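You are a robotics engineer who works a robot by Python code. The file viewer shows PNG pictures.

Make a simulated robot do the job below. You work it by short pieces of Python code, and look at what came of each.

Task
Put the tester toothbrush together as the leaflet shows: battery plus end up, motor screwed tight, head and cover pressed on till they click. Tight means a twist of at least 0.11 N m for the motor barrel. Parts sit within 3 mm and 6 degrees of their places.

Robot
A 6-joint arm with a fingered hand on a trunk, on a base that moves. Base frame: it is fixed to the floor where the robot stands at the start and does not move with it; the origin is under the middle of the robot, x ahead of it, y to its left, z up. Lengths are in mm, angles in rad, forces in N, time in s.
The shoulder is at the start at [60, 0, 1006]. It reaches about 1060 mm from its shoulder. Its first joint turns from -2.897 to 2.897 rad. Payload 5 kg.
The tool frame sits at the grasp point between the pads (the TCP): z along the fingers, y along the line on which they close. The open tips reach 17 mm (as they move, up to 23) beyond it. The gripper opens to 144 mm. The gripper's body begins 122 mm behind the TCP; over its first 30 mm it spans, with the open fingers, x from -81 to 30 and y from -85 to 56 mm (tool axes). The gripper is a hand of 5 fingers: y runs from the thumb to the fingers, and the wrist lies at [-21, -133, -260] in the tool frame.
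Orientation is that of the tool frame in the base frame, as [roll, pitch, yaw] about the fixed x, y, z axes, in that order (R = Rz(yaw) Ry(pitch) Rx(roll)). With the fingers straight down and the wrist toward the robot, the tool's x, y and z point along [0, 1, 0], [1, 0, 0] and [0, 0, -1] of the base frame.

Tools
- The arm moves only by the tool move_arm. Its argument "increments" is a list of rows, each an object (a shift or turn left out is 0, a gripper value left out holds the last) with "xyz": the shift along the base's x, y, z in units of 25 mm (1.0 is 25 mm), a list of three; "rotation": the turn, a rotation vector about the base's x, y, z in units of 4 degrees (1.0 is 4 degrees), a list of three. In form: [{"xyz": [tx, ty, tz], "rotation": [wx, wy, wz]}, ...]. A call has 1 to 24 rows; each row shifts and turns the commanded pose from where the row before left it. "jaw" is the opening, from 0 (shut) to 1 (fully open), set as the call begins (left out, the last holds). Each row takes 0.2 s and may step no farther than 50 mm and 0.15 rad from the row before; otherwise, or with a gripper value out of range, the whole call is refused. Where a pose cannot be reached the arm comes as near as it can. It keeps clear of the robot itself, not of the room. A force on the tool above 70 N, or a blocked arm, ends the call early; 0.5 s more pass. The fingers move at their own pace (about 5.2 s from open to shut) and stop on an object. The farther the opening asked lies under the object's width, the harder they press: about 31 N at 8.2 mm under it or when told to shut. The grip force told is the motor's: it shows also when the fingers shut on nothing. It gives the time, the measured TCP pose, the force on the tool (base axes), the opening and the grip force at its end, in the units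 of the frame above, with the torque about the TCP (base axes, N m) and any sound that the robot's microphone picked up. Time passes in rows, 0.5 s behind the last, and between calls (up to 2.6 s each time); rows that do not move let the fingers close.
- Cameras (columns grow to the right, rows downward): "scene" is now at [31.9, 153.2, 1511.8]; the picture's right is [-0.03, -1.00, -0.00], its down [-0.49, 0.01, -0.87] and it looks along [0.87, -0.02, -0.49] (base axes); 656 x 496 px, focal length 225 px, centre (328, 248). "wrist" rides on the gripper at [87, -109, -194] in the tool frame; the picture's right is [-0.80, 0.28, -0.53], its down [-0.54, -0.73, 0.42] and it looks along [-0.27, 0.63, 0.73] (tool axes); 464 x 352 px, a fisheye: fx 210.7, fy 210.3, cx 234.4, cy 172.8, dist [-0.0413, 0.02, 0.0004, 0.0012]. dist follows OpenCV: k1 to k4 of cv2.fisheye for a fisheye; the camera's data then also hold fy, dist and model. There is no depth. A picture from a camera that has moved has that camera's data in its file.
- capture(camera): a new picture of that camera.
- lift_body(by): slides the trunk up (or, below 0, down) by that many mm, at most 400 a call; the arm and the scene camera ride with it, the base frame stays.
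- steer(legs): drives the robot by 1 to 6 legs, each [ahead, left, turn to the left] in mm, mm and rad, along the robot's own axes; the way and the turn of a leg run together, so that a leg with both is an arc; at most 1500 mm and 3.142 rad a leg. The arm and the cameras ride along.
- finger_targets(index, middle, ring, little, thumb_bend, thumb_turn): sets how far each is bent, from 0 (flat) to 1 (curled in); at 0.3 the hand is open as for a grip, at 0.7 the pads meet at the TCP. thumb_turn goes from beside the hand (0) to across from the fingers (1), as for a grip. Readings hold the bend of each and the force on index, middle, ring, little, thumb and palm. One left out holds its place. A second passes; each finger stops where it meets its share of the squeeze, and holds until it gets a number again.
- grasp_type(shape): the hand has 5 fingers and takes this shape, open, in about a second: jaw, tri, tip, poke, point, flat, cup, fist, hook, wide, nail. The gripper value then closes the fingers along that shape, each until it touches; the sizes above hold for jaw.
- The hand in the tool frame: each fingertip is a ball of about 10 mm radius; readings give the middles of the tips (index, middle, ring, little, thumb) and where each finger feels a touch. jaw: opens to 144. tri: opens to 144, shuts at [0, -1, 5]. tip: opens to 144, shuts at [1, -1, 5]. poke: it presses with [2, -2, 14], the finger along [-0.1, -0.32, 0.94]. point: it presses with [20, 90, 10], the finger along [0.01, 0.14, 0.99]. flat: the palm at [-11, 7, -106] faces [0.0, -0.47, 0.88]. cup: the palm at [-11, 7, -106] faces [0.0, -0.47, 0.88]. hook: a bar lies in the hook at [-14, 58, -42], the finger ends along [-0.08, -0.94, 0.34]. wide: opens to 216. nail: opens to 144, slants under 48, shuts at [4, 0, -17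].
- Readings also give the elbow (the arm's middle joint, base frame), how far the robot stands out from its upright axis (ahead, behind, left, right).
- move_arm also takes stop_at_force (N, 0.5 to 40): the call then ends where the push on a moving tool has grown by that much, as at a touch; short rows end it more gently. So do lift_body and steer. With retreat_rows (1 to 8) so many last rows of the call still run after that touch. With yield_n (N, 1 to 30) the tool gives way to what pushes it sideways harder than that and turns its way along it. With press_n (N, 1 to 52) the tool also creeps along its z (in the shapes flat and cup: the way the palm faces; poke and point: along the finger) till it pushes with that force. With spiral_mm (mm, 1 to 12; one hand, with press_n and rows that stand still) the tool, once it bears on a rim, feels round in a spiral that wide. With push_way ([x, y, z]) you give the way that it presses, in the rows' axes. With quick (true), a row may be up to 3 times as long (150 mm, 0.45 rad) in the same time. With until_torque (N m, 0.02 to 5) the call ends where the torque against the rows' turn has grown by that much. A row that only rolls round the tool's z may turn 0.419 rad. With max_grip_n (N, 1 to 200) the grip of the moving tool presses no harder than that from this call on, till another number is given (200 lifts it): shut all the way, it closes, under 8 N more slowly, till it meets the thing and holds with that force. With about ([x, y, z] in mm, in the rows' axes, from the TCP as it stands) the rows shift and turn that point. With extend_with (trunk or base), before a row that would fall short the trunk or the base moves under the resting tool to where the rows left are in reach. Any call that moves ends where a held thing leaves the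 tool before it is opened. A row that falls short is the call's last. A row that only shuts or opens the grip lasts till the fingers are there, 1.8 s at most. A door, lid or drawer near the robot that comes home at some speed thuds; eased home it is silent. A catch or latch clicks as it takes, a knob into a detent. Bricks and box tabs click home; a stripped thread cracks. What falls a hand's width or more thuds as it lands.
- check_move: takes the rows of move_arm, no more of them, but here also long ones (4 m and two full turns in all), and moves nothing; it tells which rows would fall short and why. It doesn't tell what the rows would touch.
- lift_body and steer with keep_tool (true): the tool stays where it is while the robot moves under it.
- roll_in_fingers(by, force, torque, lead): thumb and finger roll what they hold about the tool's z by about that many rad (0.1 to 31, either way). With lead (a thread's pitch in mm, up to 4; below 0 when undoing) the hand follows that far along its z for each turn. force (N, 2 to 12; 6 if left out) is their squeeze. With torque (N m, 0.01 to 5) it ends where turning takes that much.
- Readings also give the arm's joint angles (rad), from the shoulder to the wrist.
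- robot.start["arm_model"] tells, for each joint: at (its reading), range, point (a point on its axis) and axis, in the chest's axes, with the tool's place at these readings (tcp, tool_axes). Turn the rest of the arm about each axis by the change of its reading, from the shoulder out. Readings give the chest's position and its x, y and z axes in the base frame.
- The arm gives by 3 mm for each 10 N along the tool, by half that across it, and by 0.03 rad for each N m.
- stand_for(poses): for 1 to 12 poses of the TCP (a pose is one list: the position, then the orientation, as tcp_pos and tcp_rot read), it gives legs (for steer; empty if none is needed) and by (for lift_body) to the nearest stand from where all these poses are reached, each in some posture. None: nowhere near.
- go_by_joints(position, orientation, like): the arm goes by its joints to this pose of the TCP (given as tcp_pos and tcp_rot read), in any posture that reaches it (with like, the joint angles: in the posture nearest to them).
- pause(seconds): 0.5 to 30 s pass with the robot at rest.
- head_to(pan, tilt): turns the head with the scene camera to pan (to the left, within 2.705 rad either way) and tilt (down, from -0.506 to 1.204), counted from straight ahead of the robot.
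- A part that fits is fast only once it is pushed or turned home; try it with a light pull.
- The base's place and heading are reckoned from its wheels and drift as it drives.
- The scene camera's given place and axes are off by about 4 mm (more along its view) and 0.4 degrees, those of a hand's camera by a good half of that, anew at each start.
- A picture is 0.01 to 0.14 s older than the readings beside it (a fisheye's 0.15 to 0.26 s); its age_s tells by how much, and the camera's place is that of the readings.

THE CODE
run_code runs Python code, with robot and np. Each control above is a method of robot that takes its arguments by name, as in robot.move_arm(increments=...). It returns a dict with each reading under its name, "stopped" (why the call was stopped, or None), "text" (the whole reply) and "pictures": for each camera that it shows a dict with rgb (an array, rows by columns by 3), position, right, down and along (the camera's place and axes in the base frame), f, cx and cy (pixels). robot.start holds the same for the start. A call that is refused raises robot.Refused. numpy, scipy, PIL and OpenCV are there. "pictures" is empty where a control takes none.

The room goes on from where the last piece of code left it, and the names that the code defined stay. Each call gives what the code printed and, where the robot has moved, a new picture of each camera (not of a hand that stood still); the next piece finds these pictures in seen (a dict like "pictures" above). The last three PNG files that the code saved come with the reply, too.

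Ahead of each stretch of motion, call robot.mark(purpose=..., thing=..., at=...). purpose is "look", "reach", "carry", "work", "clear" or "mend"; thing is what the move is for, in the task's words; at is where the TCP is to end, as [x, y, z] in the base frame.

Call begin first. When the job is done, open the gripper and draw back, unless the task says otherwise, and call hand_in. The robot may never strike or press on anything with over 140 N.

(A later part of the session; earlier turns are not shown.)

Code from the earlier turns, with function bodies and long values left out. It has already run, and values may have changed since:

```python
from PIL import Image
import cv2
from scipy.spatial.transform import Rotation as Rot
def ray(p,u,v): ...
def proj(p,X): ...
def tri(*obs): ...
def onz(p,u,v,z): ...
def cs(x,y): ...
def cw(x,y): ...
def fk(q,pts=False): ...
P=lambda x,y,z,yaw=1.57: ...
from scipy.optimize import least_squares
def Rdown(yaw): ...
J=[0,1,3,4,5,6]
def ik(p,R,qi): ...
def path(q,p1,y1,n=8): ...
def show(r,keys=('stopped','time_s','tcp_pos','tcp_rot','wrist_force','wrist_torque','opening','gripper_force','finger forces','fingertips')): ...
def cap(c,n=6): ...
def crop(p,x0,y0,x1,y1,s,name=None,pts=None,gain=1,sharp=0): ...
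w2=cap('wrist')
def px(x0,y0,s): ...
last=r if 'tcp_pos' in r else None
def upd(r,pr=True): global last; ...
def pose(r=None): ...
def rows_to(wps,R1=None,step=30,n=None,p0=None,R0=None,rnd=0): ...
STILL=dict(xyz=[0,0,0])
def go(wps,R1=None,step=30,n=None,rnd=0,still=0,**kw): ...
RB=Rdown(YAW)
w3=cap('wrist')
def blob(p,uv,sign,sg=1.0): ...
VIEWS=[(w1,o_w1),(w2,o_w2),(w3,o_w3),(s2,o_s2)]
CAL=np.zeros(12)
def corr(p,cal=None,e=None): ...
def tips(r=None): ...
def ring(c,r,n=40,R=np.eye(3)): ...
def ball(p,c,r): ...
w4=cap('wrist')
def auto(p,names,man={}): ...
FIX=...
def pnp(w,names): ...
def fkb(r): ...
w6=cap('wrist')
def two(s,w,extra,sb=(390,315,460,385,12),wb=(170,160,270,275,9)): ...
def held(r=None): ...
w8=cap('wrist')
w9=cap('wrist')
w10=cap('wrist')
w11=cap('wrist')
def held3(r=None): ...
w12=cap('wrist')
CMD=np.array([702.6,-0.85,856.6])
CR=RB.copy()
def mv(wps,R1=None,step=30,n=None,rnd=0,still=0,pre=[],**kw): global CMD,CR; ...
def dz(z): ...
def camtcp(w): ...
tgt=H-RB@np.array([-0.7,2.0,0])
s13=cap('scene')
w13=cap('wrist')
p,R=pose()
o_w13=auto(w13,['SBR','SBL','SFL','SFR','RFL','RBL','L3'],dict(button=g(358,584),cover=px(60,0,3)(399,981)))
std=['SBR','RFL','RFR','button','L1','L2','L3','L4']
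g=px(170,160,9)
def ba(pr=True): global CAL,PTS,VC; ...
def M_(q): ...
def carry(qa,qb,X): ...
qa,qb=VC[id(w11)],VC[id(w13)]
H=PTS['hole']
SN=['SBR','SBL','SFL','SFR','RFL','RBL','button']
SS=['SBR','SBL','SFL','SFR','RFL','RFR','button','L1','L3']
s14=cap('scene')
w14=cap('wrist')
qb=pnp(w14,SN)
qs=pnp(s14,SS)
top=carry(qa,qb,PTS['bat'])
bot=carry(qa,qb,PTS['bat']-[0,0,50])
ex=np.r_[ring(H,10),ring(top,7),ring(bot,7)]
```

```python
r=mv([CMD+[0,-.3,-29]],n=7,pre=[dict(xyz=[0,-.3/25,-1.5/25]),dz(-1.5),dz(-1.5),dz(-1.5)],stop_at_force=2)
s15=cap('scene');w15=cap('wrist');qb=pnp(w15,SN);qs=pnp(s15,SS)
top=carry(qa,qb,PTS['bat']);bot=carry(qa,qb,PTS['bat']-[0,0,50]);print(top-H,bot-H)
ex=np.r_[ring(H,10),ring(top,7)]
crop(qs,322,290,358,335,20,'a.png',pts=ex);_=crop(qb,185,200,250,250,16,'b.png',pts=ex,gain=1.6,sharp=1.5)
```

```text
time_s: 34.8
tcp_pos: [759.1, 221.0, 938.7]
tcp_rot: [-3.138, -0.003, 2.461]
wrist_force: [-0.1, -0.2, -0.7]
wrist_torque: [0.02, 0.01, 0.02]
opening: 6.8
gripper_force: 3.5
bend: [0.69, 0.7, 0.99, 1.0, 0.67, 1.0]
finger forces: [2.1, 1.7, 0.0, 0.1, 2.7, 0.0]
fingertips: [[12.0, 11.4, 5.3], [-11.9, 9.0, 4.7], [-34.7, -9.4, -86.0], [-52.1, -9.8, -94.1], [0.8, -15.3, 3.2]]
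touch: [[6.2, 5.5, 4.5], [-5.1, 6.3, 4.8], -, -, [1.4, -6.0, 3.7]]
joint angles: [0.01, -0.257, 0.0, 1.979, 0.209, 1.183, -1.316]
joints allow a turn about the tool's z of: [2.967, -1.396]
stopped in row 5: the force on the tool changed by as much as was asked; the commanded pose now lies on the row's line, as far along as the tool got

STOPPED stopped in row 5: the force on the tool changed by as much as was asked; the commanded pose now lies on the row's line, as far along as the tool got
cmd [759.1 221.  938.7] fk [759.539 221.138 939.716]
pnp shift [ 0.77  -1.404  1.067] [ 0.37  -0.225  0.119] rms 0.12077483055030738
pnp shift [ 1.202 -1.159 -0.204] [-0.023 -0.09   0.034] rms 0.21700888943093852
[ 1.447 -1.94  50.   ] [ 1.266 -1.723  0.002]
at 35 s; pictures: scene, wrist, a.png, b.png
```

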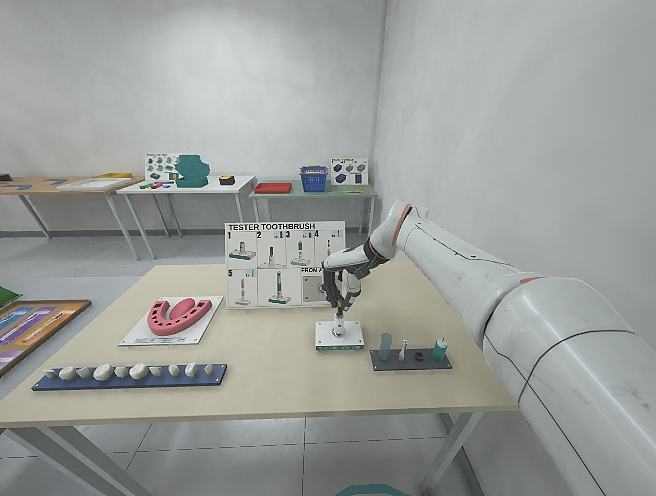

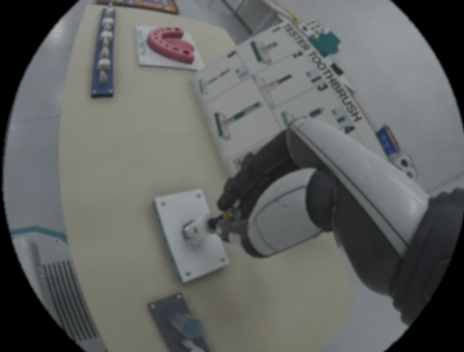

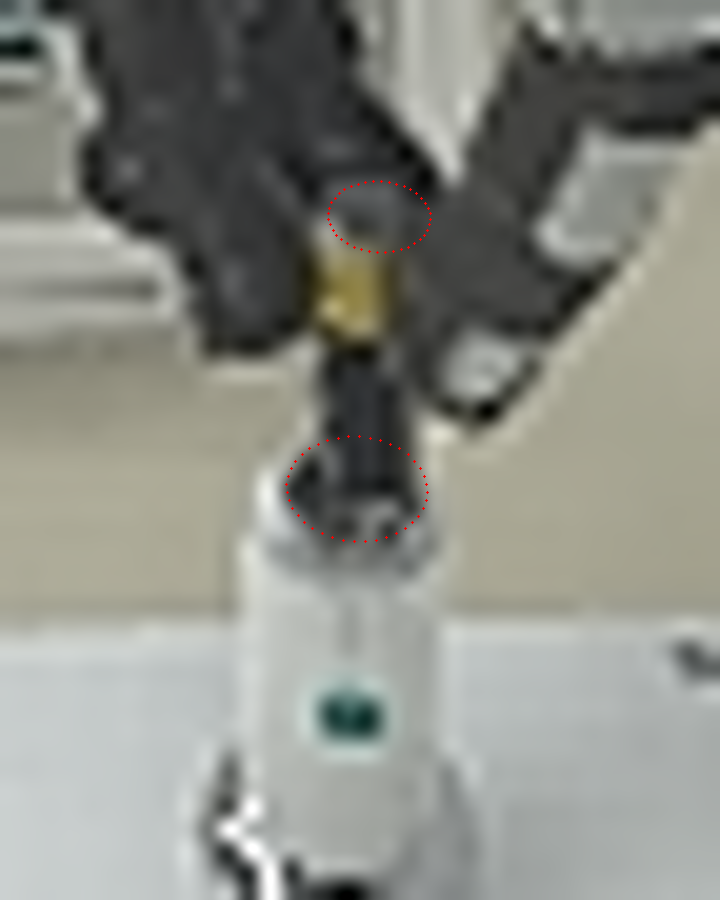

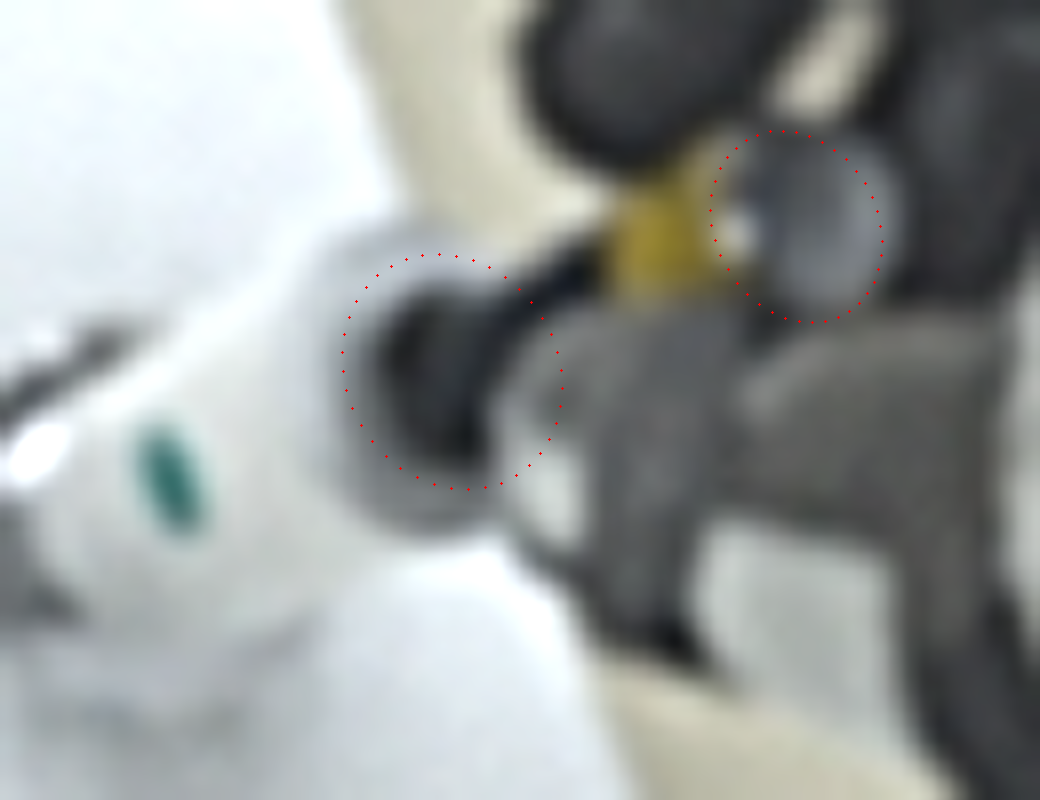

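```python
def look_bat():
    global qb,qs
    s=cap('scene');w=cap('wrist',10);qb=pnp(w,SN);qs=pnp(s,SS)
    top=carry(qa,qb,PTS['bat']);bot=carry(qa,qb,PTS['bat']-[0,0,50]);print('top',top-H,'bot',bot-H)
    ex=np.r_[ring(H,10),ring(top,7),ring(bot,7)]
    crop(qs,322,290,358,335,20,'a.png',pts=ex);_=crop(qb,185,200,250,250,16,'b.png',pts=ex,gain=1.6,sharp=1.5)
    return bot-H
r=mv([CMD+[-1.1,1.6,0.3]],n=2,still=1)
e=look_bat()
```

```text
time_s: 35.5
tcp_pos: [757.5, 220.1, 939.4]
tcp_rot: [-3.138, -0.001, 2.461]
wrist_force: [-0.5, 0.0, 0.8]
wrist_torque: [-0.01, 0.01, -0.01]
opening: 6.8
gripper_force: 3.3
bend: [0.69, 0.7, 0.99, 1.0, 0.67, 1.0]
finger forces: [2.0, 1.7, 0.0, 0.0, 2.6, 0.1]
fingertips: [[12.0, 11.4, 5.3], [-11.9, 9.0, 4.7], [-34.7, -9.4, -86.0], [-52.1, -9.8, -94.1], [0.8, -15.3, 3.2]]
touch: [[6.2, 6.0, 5.5], [-4.8, 5.9, 5.1], -, -, [1.2, -5.0, 4.5]]
joint angles: [0.009, -0.262, 0.0, 1.984, 0.208, 1.18, -1.311]
joints allow a turn about the tool's z of: [2.967, -1.396]

cmd [758.  222.6 939. ] fk [758.236 221.113 939.432]
pnp shift [3.023 5.608 1.158] [-1.054 -0.078 -0.249] rms 0.33753026564281186
pnp shift [ 1.139 -1.186 -0.17 ] [-0.027 -0.085  0.033] rms 0.21220620692397604
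top [ 0.015  1.795 48.777] bot [-0.285  0.9   -1.21 ]
at 36 s; pictures: scene, wrist, a.png, b.png
```

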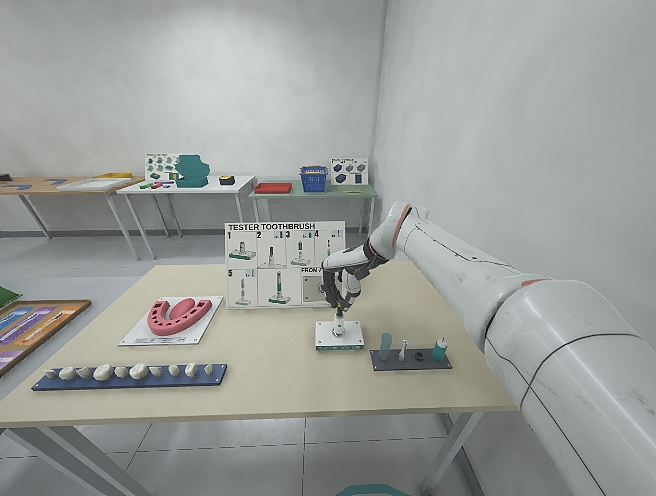

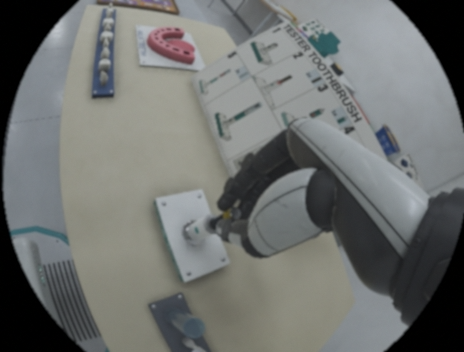

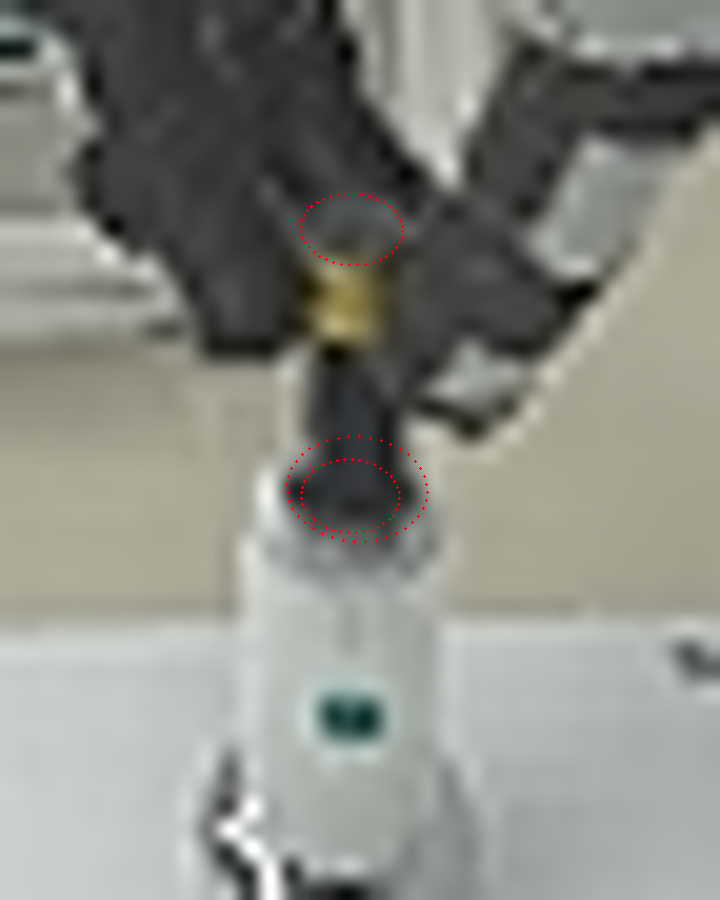

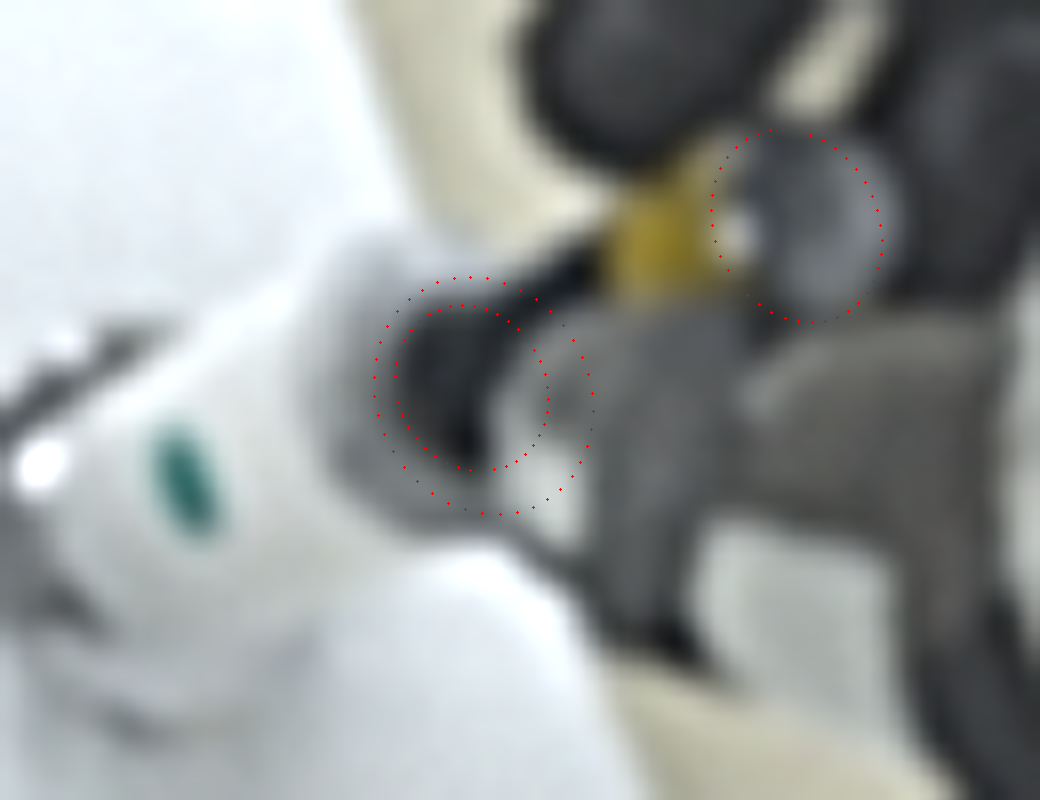

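```python
def auto(p,names,man={},q=None,h=3):
    o={};q=q or corr(p);a=p['f32'].mean(2);D=cv2.GaussianBlur(a,(0,0),.9)-cv2.GaussianBlur(a,(0,0),2)
    if 'model' not in p:h=1
    for k in names:
        uv=tuple(proj(q,PTS[k]));sg=1 if k[0]=='R' else -1
        x,y=int(round(uv[0])),int(round(uv[1]));iy,ix=np.unravel_index(np.argmax(sg*D[y-h:y+h+1,x-h:x+h+1]),(2*h+1,2*h+1))
        u=blob(p,(x-h+ix,y-h+iy),sg);o[k]=blob(p,u,sg)
    o.update(man);return o
def pnp(w,names,pr=True):
    o=auto(w,names)
    def f(e): return np.r_[((proj(corr(w,None,e),[PTS[k] for k in o])-np.array(list(o.values())))/.17).ravel(),e/np.array([1.3,1.3,1.3,.1,.1,.1])]
    r=least_squares(f,np.zeros(6),loss='soft_l1',f_scale=1.5);q=corr(w,None,r.x)
    if pr:print('pnp shift',q['position']-corr(w)['position'],r.x[3:],'rms %.2f'%(np.sqrt(np.mean(r.fun[:-6]**2))*.17))
    return q
for w in (w13,w14,w15,cap('wrist',10)):
    qb=pnp(w,SN);print(carry(qa,qb,PTS['bat']-[0,0,50])-H)
```

```text
pnp shift [ 0.603 -0.296  0.32 ] [ 0.015 -0.018  0.012] rms 0.17
[-1.149  2.057  9.8  ]
pnp shift [1.452 0.267 0.2  ] [-0.012 -0.034 -0.071] rms 0.16
[0.184 0.243 2.974]
pnp shift [0.093 0.573 0.794] [ 0.093 -0.047 -0.005] rms 0.16
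[ 1.185 -1.317 -0.155]
pnp shift [ 1.836 -0.59   1.773] [-0.018 -0.01  -0.074] rms 0.16
[-0.464 -0.471  0.589]
at 36 s; pictures: none, as the robot has not moved
```

```python
r=mv([CMD+[.2,.4,-26]],n=7,pre=[dict(xyz=[.2/25,.4/25,-1/25]),dz(-1.2),dz(-1.5),dz(-1.5)],stop_at_force=2)
e=look_bat()
```

```text
time_s: 38.1
tcp_pos: [757.5, 222.3, 911.9]
tcp_rot: [-3.137, -0.001, 2.465]
wrist_force: [-1.1, 0.7, -0.3]
wrist_torque: [0.01, -0.01, 0.0]
opening: 6.8
gripper_force: 2.9
bend: [0.69, 0.7, 0.99, 1.0, 0.67, 1.0]
finger forces: [2.1, 2.4, 0.1, 0.0, 2.6, 0.0]
fingertips: [[12.0, 11.4, 5.3], [-11.9, 9.0, 4.7], [-34.7, -9.4, -86.0], [-52.1, -9.8, -94.1], [0.8, -15.3, 3.2]]
touch: [[6.6, 5.6, 4.4], [-5.7, 6.5, 7.7], -, -, [0.7, -5.9, 4.1]]
joint angles: [0.005, -0.255, 0.0, 2.042, 0.253, 1.112, -1.328]
joints allow a turn about the tool's z of: [3.316, -1.396]

cmd [758.2 223.  913. ] fk [757.773 222.879 913.217]
pnp shift [0.435 1.122 1.967] [-0.025  0.008 -0.134] rms 0.28
pnp shift [ 0.428 -0.328 -0.141] [ 0.005 -0.029  0.007] rms 0.19
top [-0.908  1.53  24.125] bot [ -0.911   1.361 -25.874]
at 38 s; pictures: scene, wrist, a.png, b.png
```

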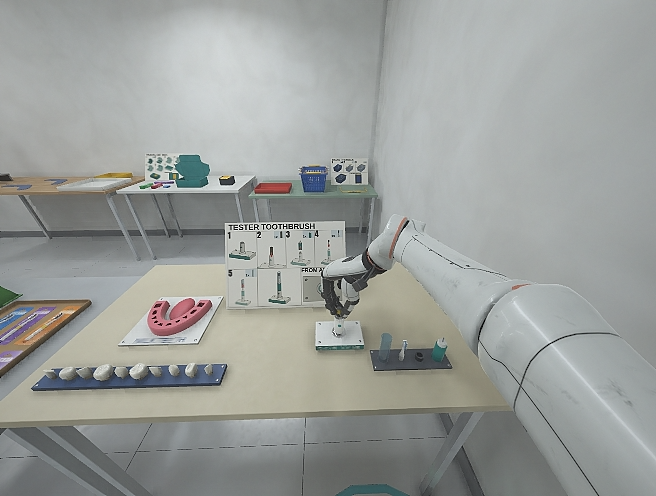

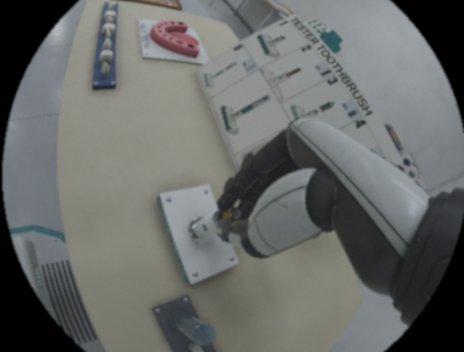

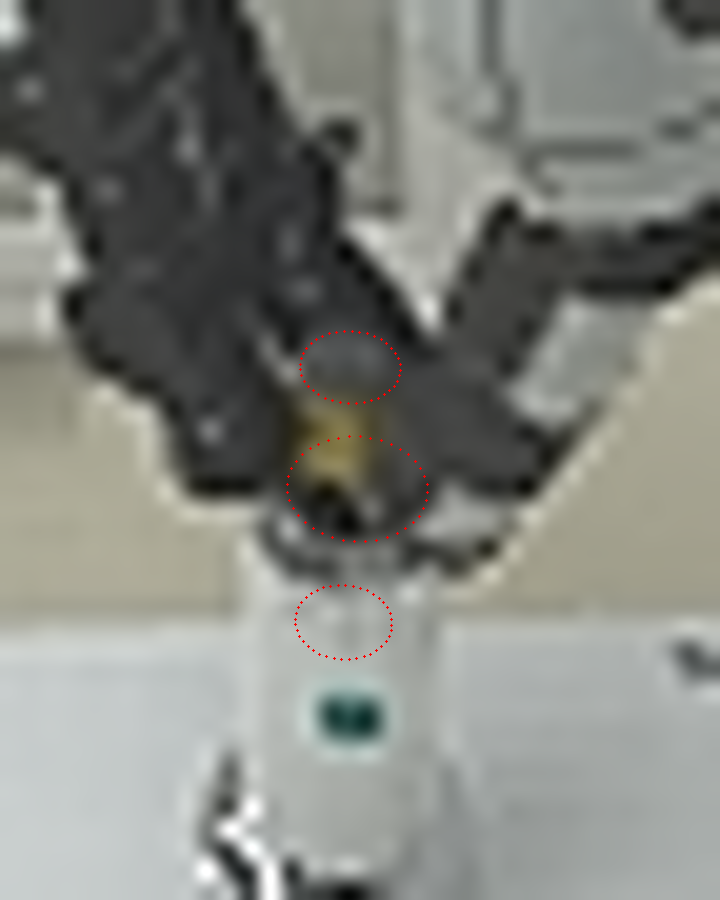

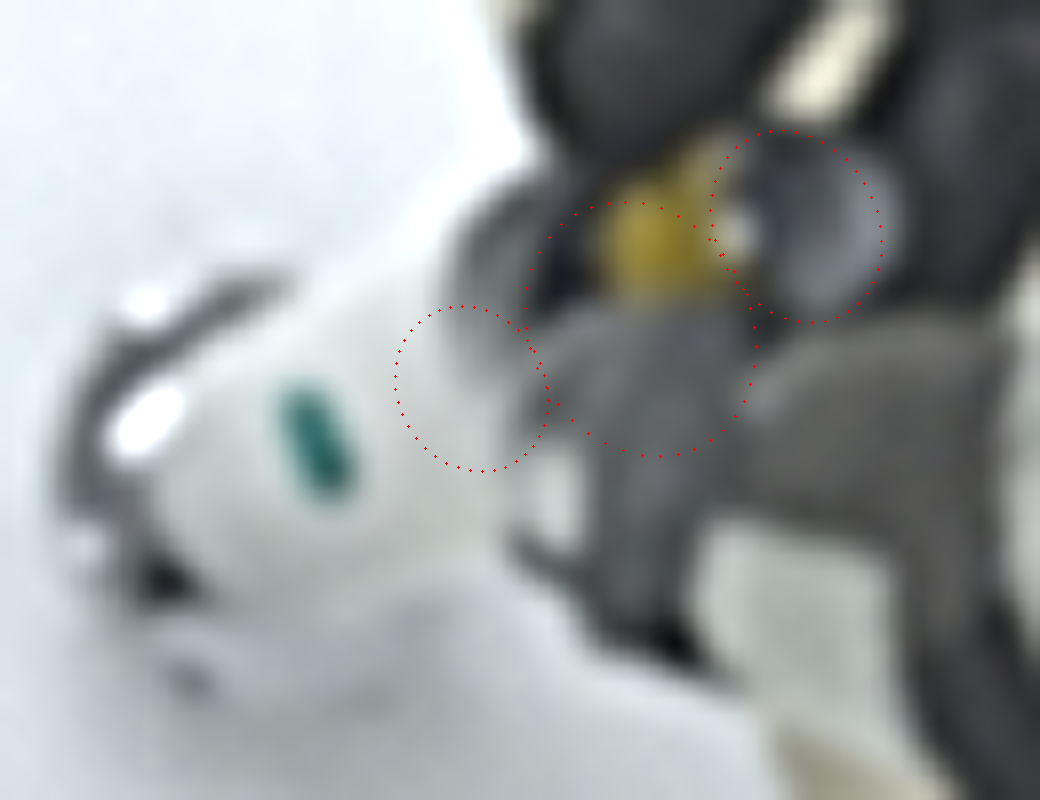

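```python
robot.mark(purpose='clear',thing='battery',at=[758,223,940])
r=mv([CMD+[0,0,27]],n=3,pre=[STILL]*3,jaw=46/144)
s16=cap('scene');w16=cap('wrist',10);qb=pnp(w16,SN);qs=pnp(s16,SS)
a=crop(qs,322,290,358,335,16,pts=ring(H,10));b=crop(qb,185,200,245,245,16,pts=ring(H,10),gain=1.6,sharp=1.5)
Image.fromarray(np.hstack([a,b])).save('a.png')
ev=(PTS['RFL']-PTS['RFR']);ev/=np.linalg.norm(ev);print(ev,np.degrees(np.arctan2(-ev[0],ev[1])),np.degrees(np.arctan2(*(PTS['SFL']-PTS['SFR'])[:2])), (PTS['RFL']+PTS['RBR'])/2)
MO=PTS['bat']-50*ev
def prof(c,pr): return np.vstack([ring([c[0],c[1],z],r,24) for z,r in pr])
def around(q,X,hw,s,pts=None,**kw):
    u,v=np.round(proj(q,X)).astype(int);return crop(q,u-hw,v-hw,u+hw,v+hw,s,pts=pts,**kw)
ex=prof(MO,[(805,14),(860,14),(868,11.5),(884.8,1.5)]);c=[MO[0],MO[1],845]
q8=pnp(w8,std)
ims=[around(VC[id(w2)],c,25,12,ex,gain=1.5,sharp=1.5),around(VC[id(w3)],c,25,12,ex,gain=1.5,sharp=1.5),around(q8,c,30,10,ex,gain=1.5,sharp=1.5),around(qs,c,15,20,ex)]
Image.fromarray(np.vstack([np.hstack(ims[:2]),np.hstack(ims[2:])])).save('b.png')
```

```text
time_s: 41.0
tcp_pos: [758.5, 222.9, 941.0]
tcp_rot: [-3.138, -0.001, 2.463]
wrist_force: [-0.5, 0.6, -0.5]
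wrist_torque: [0.01, 0.03, -0.01]
opening: 47.1
gripper_force: 0.0
bend: [0.57, 0.57, 0.95, 0.96, 0.57, 1.0]
finger forces: [0.1, 0.0, 0.0, 0.0, 0.0, 0.0]
fingertips: [[12.1, 33.2, 6.0], [-12.1, 32.9, 5.1], [-35.9, -10.2, -79.1], [-52.5, -12.0, -88.0], [0.3, -35.1, 3.7]]
joint angles: [0.007, -0.258, 0.0, 1.977, 0.206, 1.183, -1.309]
joints allow a turn about the tool's z of: [2.967, -1.396]

cmd [758.2 223.  940. ] fk [759.403 222.032 940.894]
pnp shift [ 0.517 -0.375  0.726] [ 0.032 -0.017  0.088] rms 0.42
pnp shift [ 0.495 -0.218 -0.101] [ 0.005 -0.028  0.008] rms 0.19
[-0.108  0.994 -0.001] 6.216272145572497 -6.309281128247969 [701.438  27.439 805.087]
pnp shift [ 0.403 -0.027 -0.217] [ 0.061  0.007 -0.01 ] rms 0.17
at 41 s; pictures: scene, wrist, a.png, b.png
```

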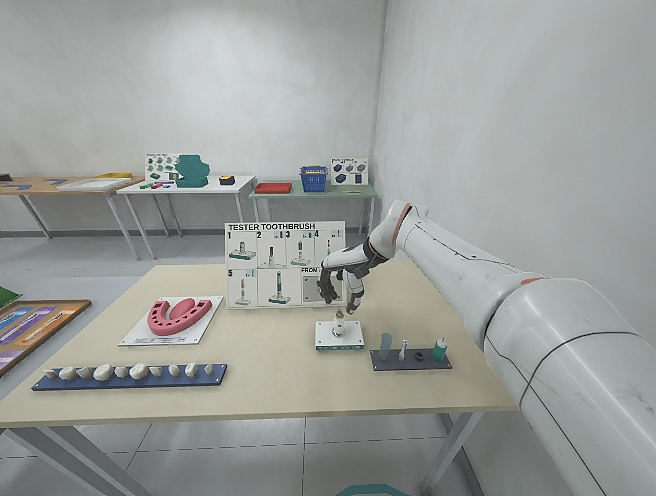

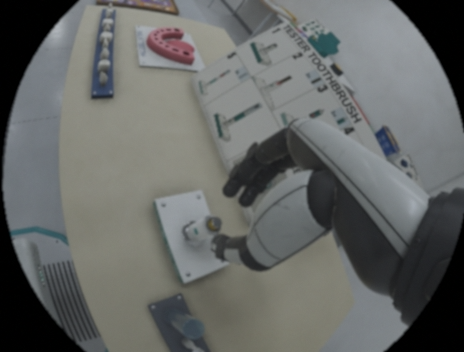

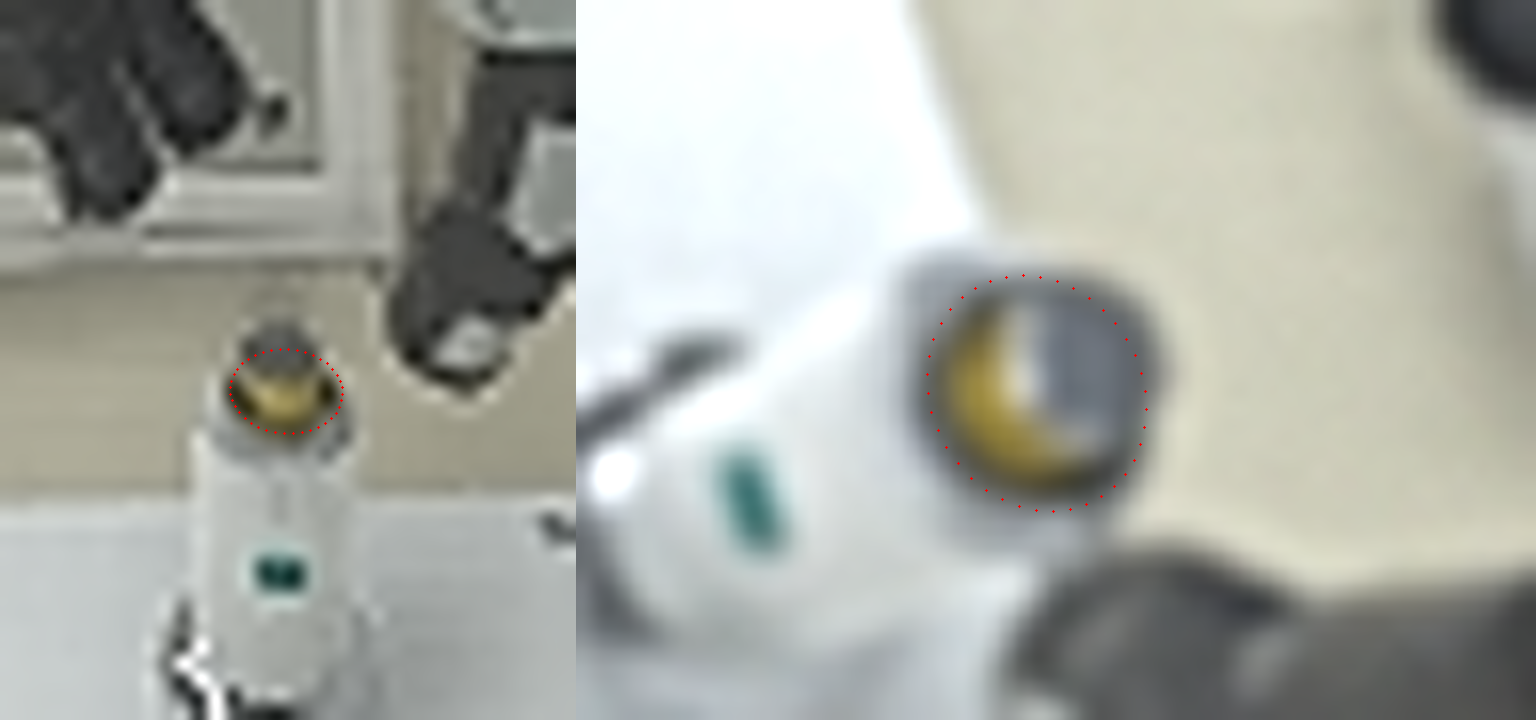

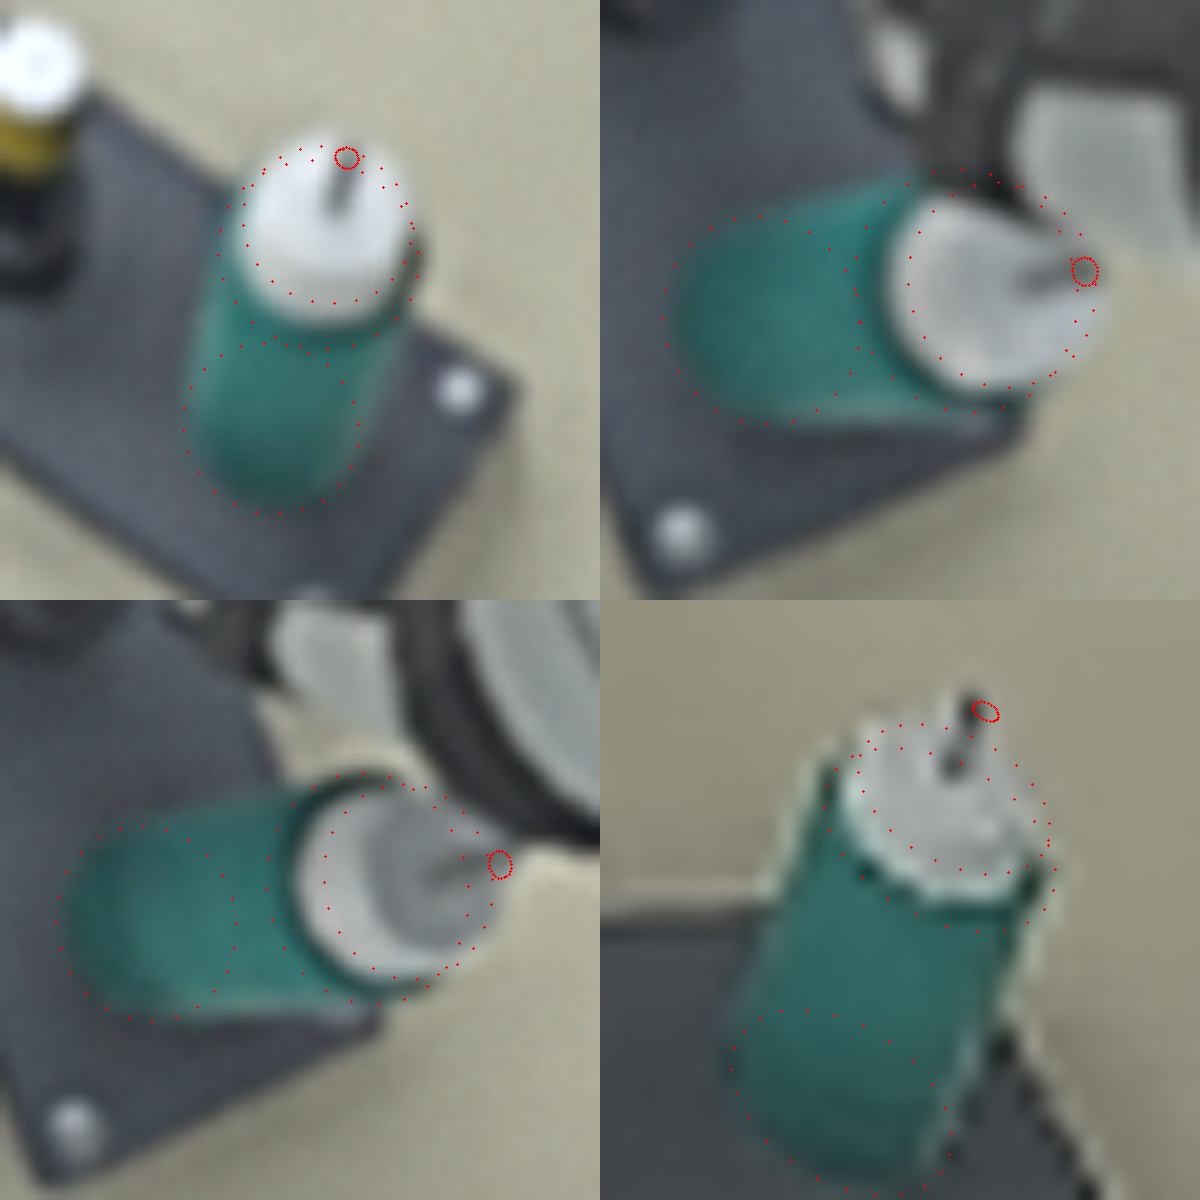

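```python
print(tri((qs,*px(322,290,16)(280,347)),(qb,*px(185,200,16)(1082-576,365)))[0]-H)
Cx=np.array(last['chest axes']);Cp=np.array(last['chest position'])
def toch(X):return Cx@(np.array(X)-Cp)
q=np.array(last['joint angles']);X=toch([760,223,935])
q,e,s=path(q,X,np.pi/2+np.radians(120))
for y in range(120,-130,-15):
    q,e,s=path(q,X,np.pi/2+np.radians(y),4);print(y,q[J],round(e,3),round(s,3))
# leaflet, rectified and merged from the wrist views
ex_=PTS['L2']+PTS['L4']-PTS['L1']-PTS['L3'];ex_/=np.linalg.norm(ex_);ey_=PTS['L3']+PTS['L4']-PTS['L1']-PTS['L2'];ey_-=ex_*(ex_@ey_);ey_/=np.linalg.norm(ey_)
def rect(q,x0=-250,x1=150,y0=-200,y1=100,s=3.5):
    U,V=np.meshgrid(np.arange(x0,x1,1/s),np.arange(y0,y1,1/s));uv=proj(q,PTS['L1']+U.reshape(-1,1)*ex_+V.reshape(-1,1)*ey_).astype(np.float32)
    a=q['f32'];a=a+1.8*(a-cv2.GaussianBlur(a,(0,0),1.3)) if 'model' in q else a
    return cv2.remap(a,uv[:,0].reshape(U.shape),uv[:,1].reshape(U.shape),cv2.INTER_CUBIC)
im=np.mean([rect(VC[id(w)]) for w in (w4,w6,w9,w10,w11)]+[rect(q8)],0)
Image.fromarray(np.clip(im*1.6,0,255).astype(np.uint8)).save('a.png')
Image.fromarray(np.clip(rect(qb)*1.6,0,255).astype(np.uint8)).save('b.png')
```

```text
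[-1.755  0.611 11.734]
120 [-0.005  0.208  1.492 -0.216  2.203 -2.849] 0.0 0.33
105 [ 0.032  0.122  1.598 -0.04   1.988 -2.551] 0.0 0.342
90 [ 0.057  0.028  1.707  0.097  1.776 -2.267] 0.0 0.383
75 [ 0.063 -0.07   1.813  0.194  1.566 -1.979] 0.0 0.41
60 [ 0.048 -0.168  1.91   0.242  1.359 -1.669] 0.0 0.425
45 [ 0.006 -0.257  1.992  0.219  1.163 -1.312] 0.0 0.364
30 [-0.067 -0.329  2.052  0.092  1.001 -0.882] 0.0 0.304
15 [-0.164 -0.373  2.087 -0.159  0.916 -0.378] 0.0 0.269
0 [-0.275 -0.38   2.092 -0.478  0.95   0.126] 0.0 0.267
-15 [-0.38  -0.349  2.068 -0.759  1.093  0.532] 0.0 0.287
-30 [-0.462 -0.287  2.017 -0.959  1.294  0.818] 0.0 0.342
-45 [-0.516 -0.203  1.942 -1.093  1.514  1.015] 0.0 0.413
-60 [-0.541 -0.107  1.851 -1.185  1.736  1.156] 0.0 0.4
-75 [-0.542 -0.008  1.747 -1.254  1.954  1.257] 0.0 0.368
-90 [-0.523  0.088  1.639 -1.316  2.171  1.33 ] 0.0 0.324
-105 [-0.491  0.177  1.531 -1.381  2.391  1.378] 0.0 0.265
-120 [-0.447  0.256  1.43  -1.464  2.624  1.398] 0.0 0.191
at 41 s; pictures: a.png, b.png
```

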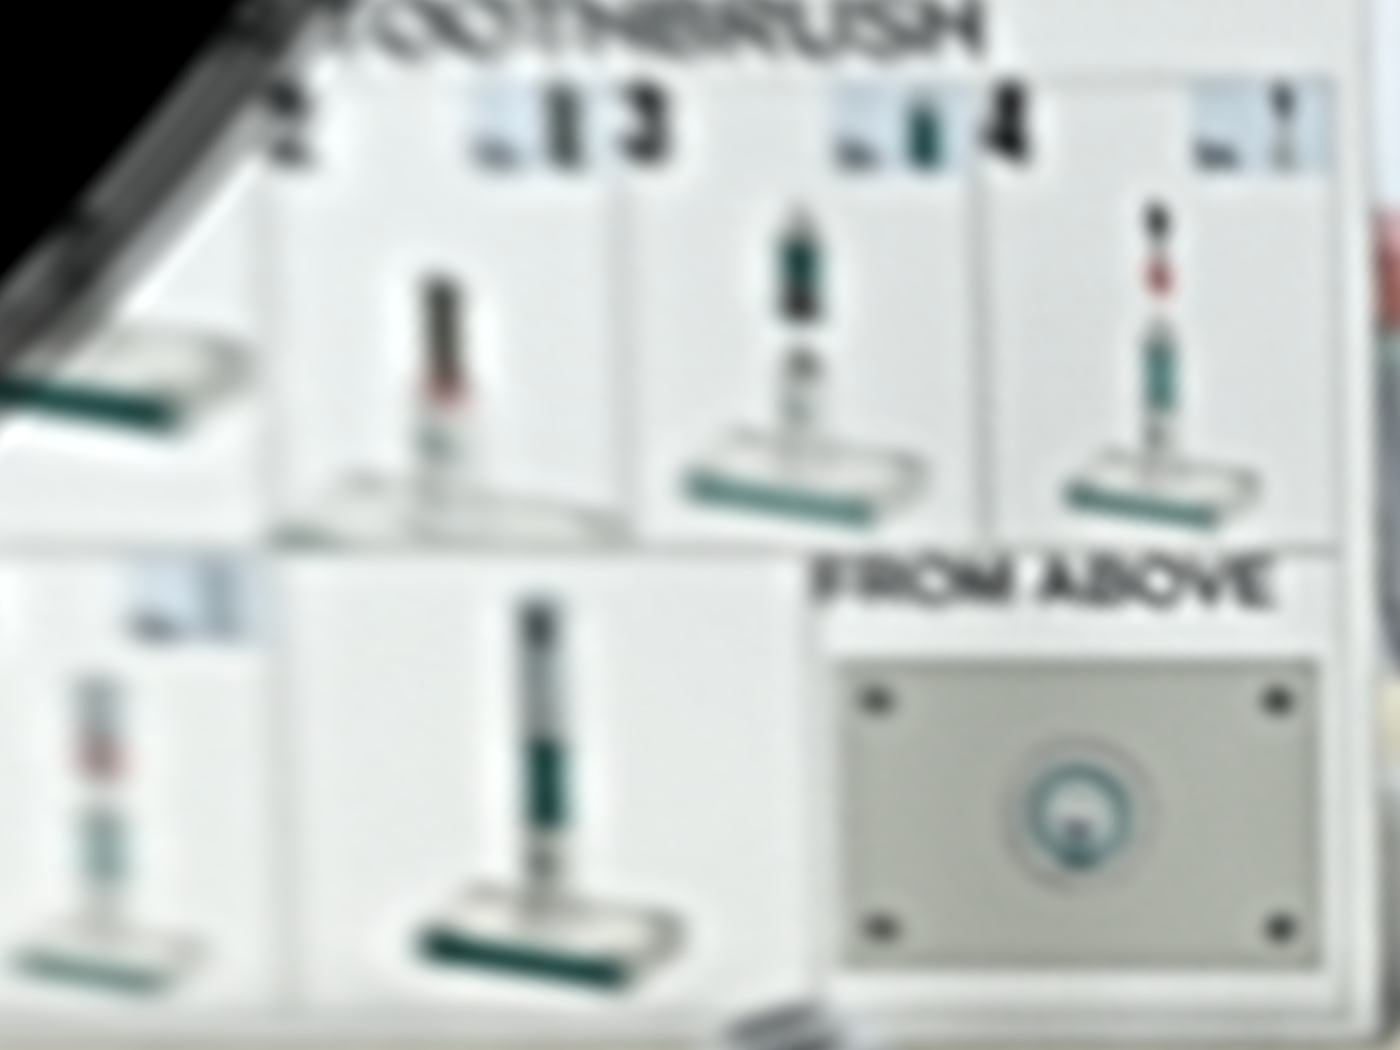

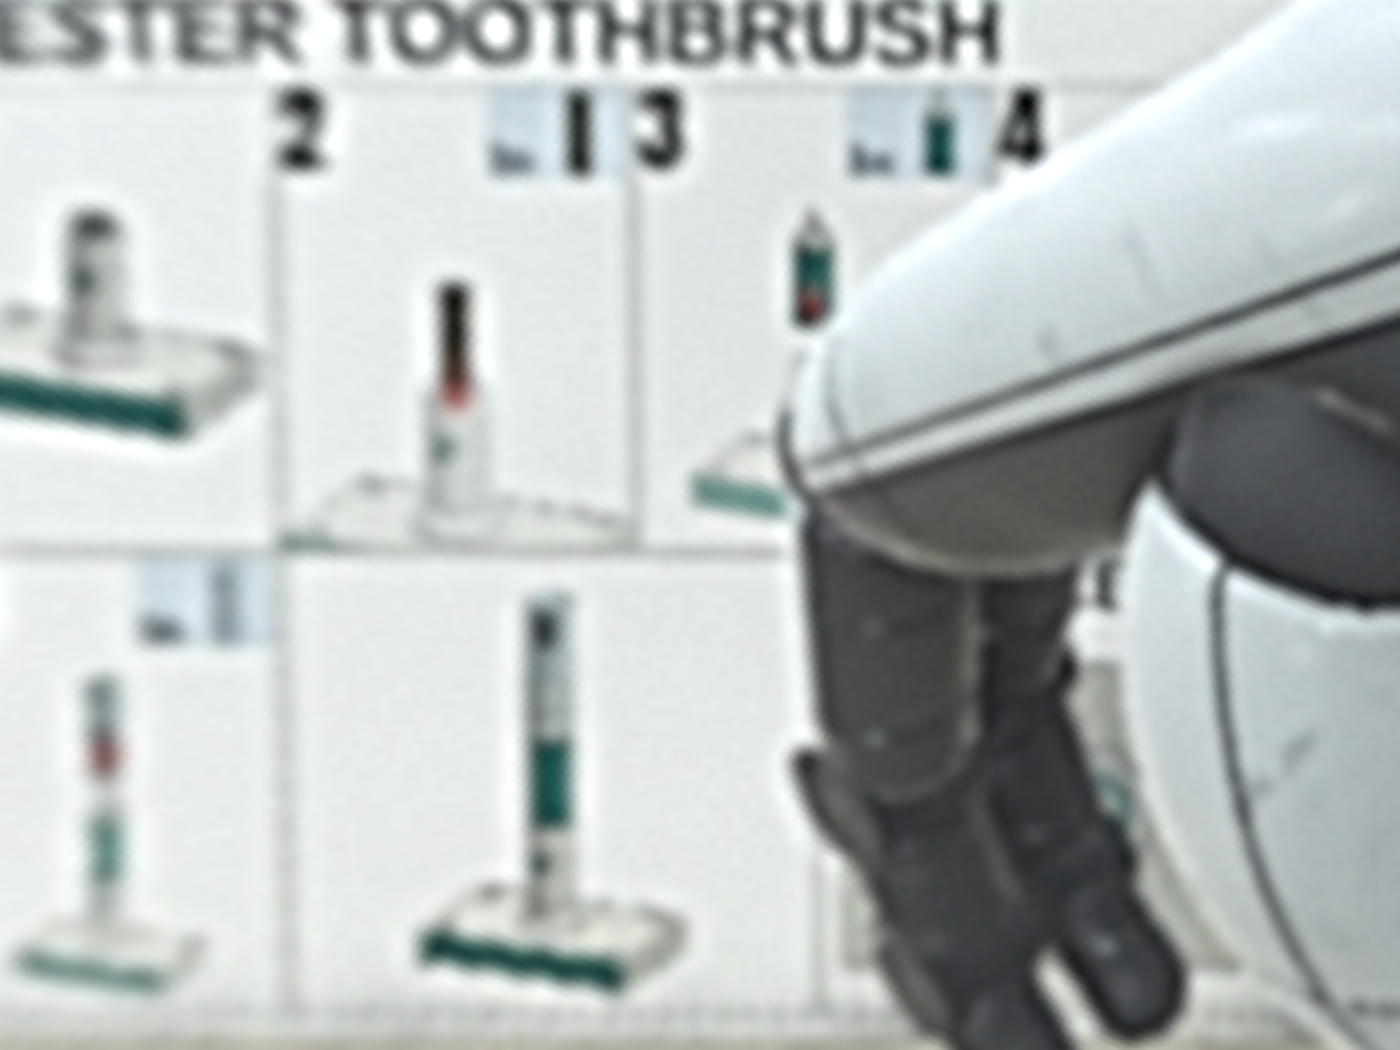

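```python
def RY(d):return Rdown(np.pi/2+0.107+np.radians(d))
MO=np.array([709.1,-49.3,806.]);RM=RY(70)
t=MO-RM@np.array([-0.3,1.3,0]);t[2]=855
robot.mark(purpose='reach',thing='motor barrel',at=t.tolist())
r=mv([[t[0],t[1],935],t],RM,n=19,rnd=25,still=1)
RN=['RFL','RFR','SBR','button']
s17=cap('scene');w17=cap('wrist',10);qs=pnp(s17,SS[:5]+SS[6:])
ex=prof(MO,[(806,13.5),(861,13.5),(884.8,1.5)]);T=tips()
crop(qs,405,310,475,380,12,'a.png',pts=np.r_[ex,T])
_=crop(corr(w17),100,0,400,352,3,'c.png',gain=1.5,sharp=1.5,pts=np.array(list(PTS.values())))
_=crop(corr(w17),170,160,270,275,9,'b.png',gain=1.6,sharp=1.5,pts=np.r_[ex,T])
```

```text
time_s: 45.3
tcp_pos: [709.8, -53.5, 854.4]
tcp_rot: [-3.14, -0.006, 2.899]
wrist_force: [0.4, 0.0, -0.1]
wrist_torque: [0.0, -0.01, -0.02]
opening: 47.1
gripper_force: 0.1
bend: [0.57, 0.57, 0.95, 0.96, 0.57, 1.0]
finger forces: [0.0, 0.0, 0.1, 0.0, 0.0, 0.2]
fingertips: [[12.1, 33.2, 6.0], [-12.1, 32.9, 5.1], [-35.9, -10.2, -79.1], [-52.5, -12.0, -88.0], [0.3, -35.1, 3.7]]
joint angles: [0.721, 0.028, 0.0, 1.906, 0.031, 1.805, -2.639]
joints allow a turn about the tool's z of: [1.047, -0.349]

cmd [708.497 -50.49  855.   ] fk [709.889 -52.846 854.96 ]
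pnp shift [ 0.248 -0.151  0.092] [ 0.01  -0.005 -0.047] rms 0.17
at 45 s; pictures: scene, wrist, a.png, c.png, b.png
```

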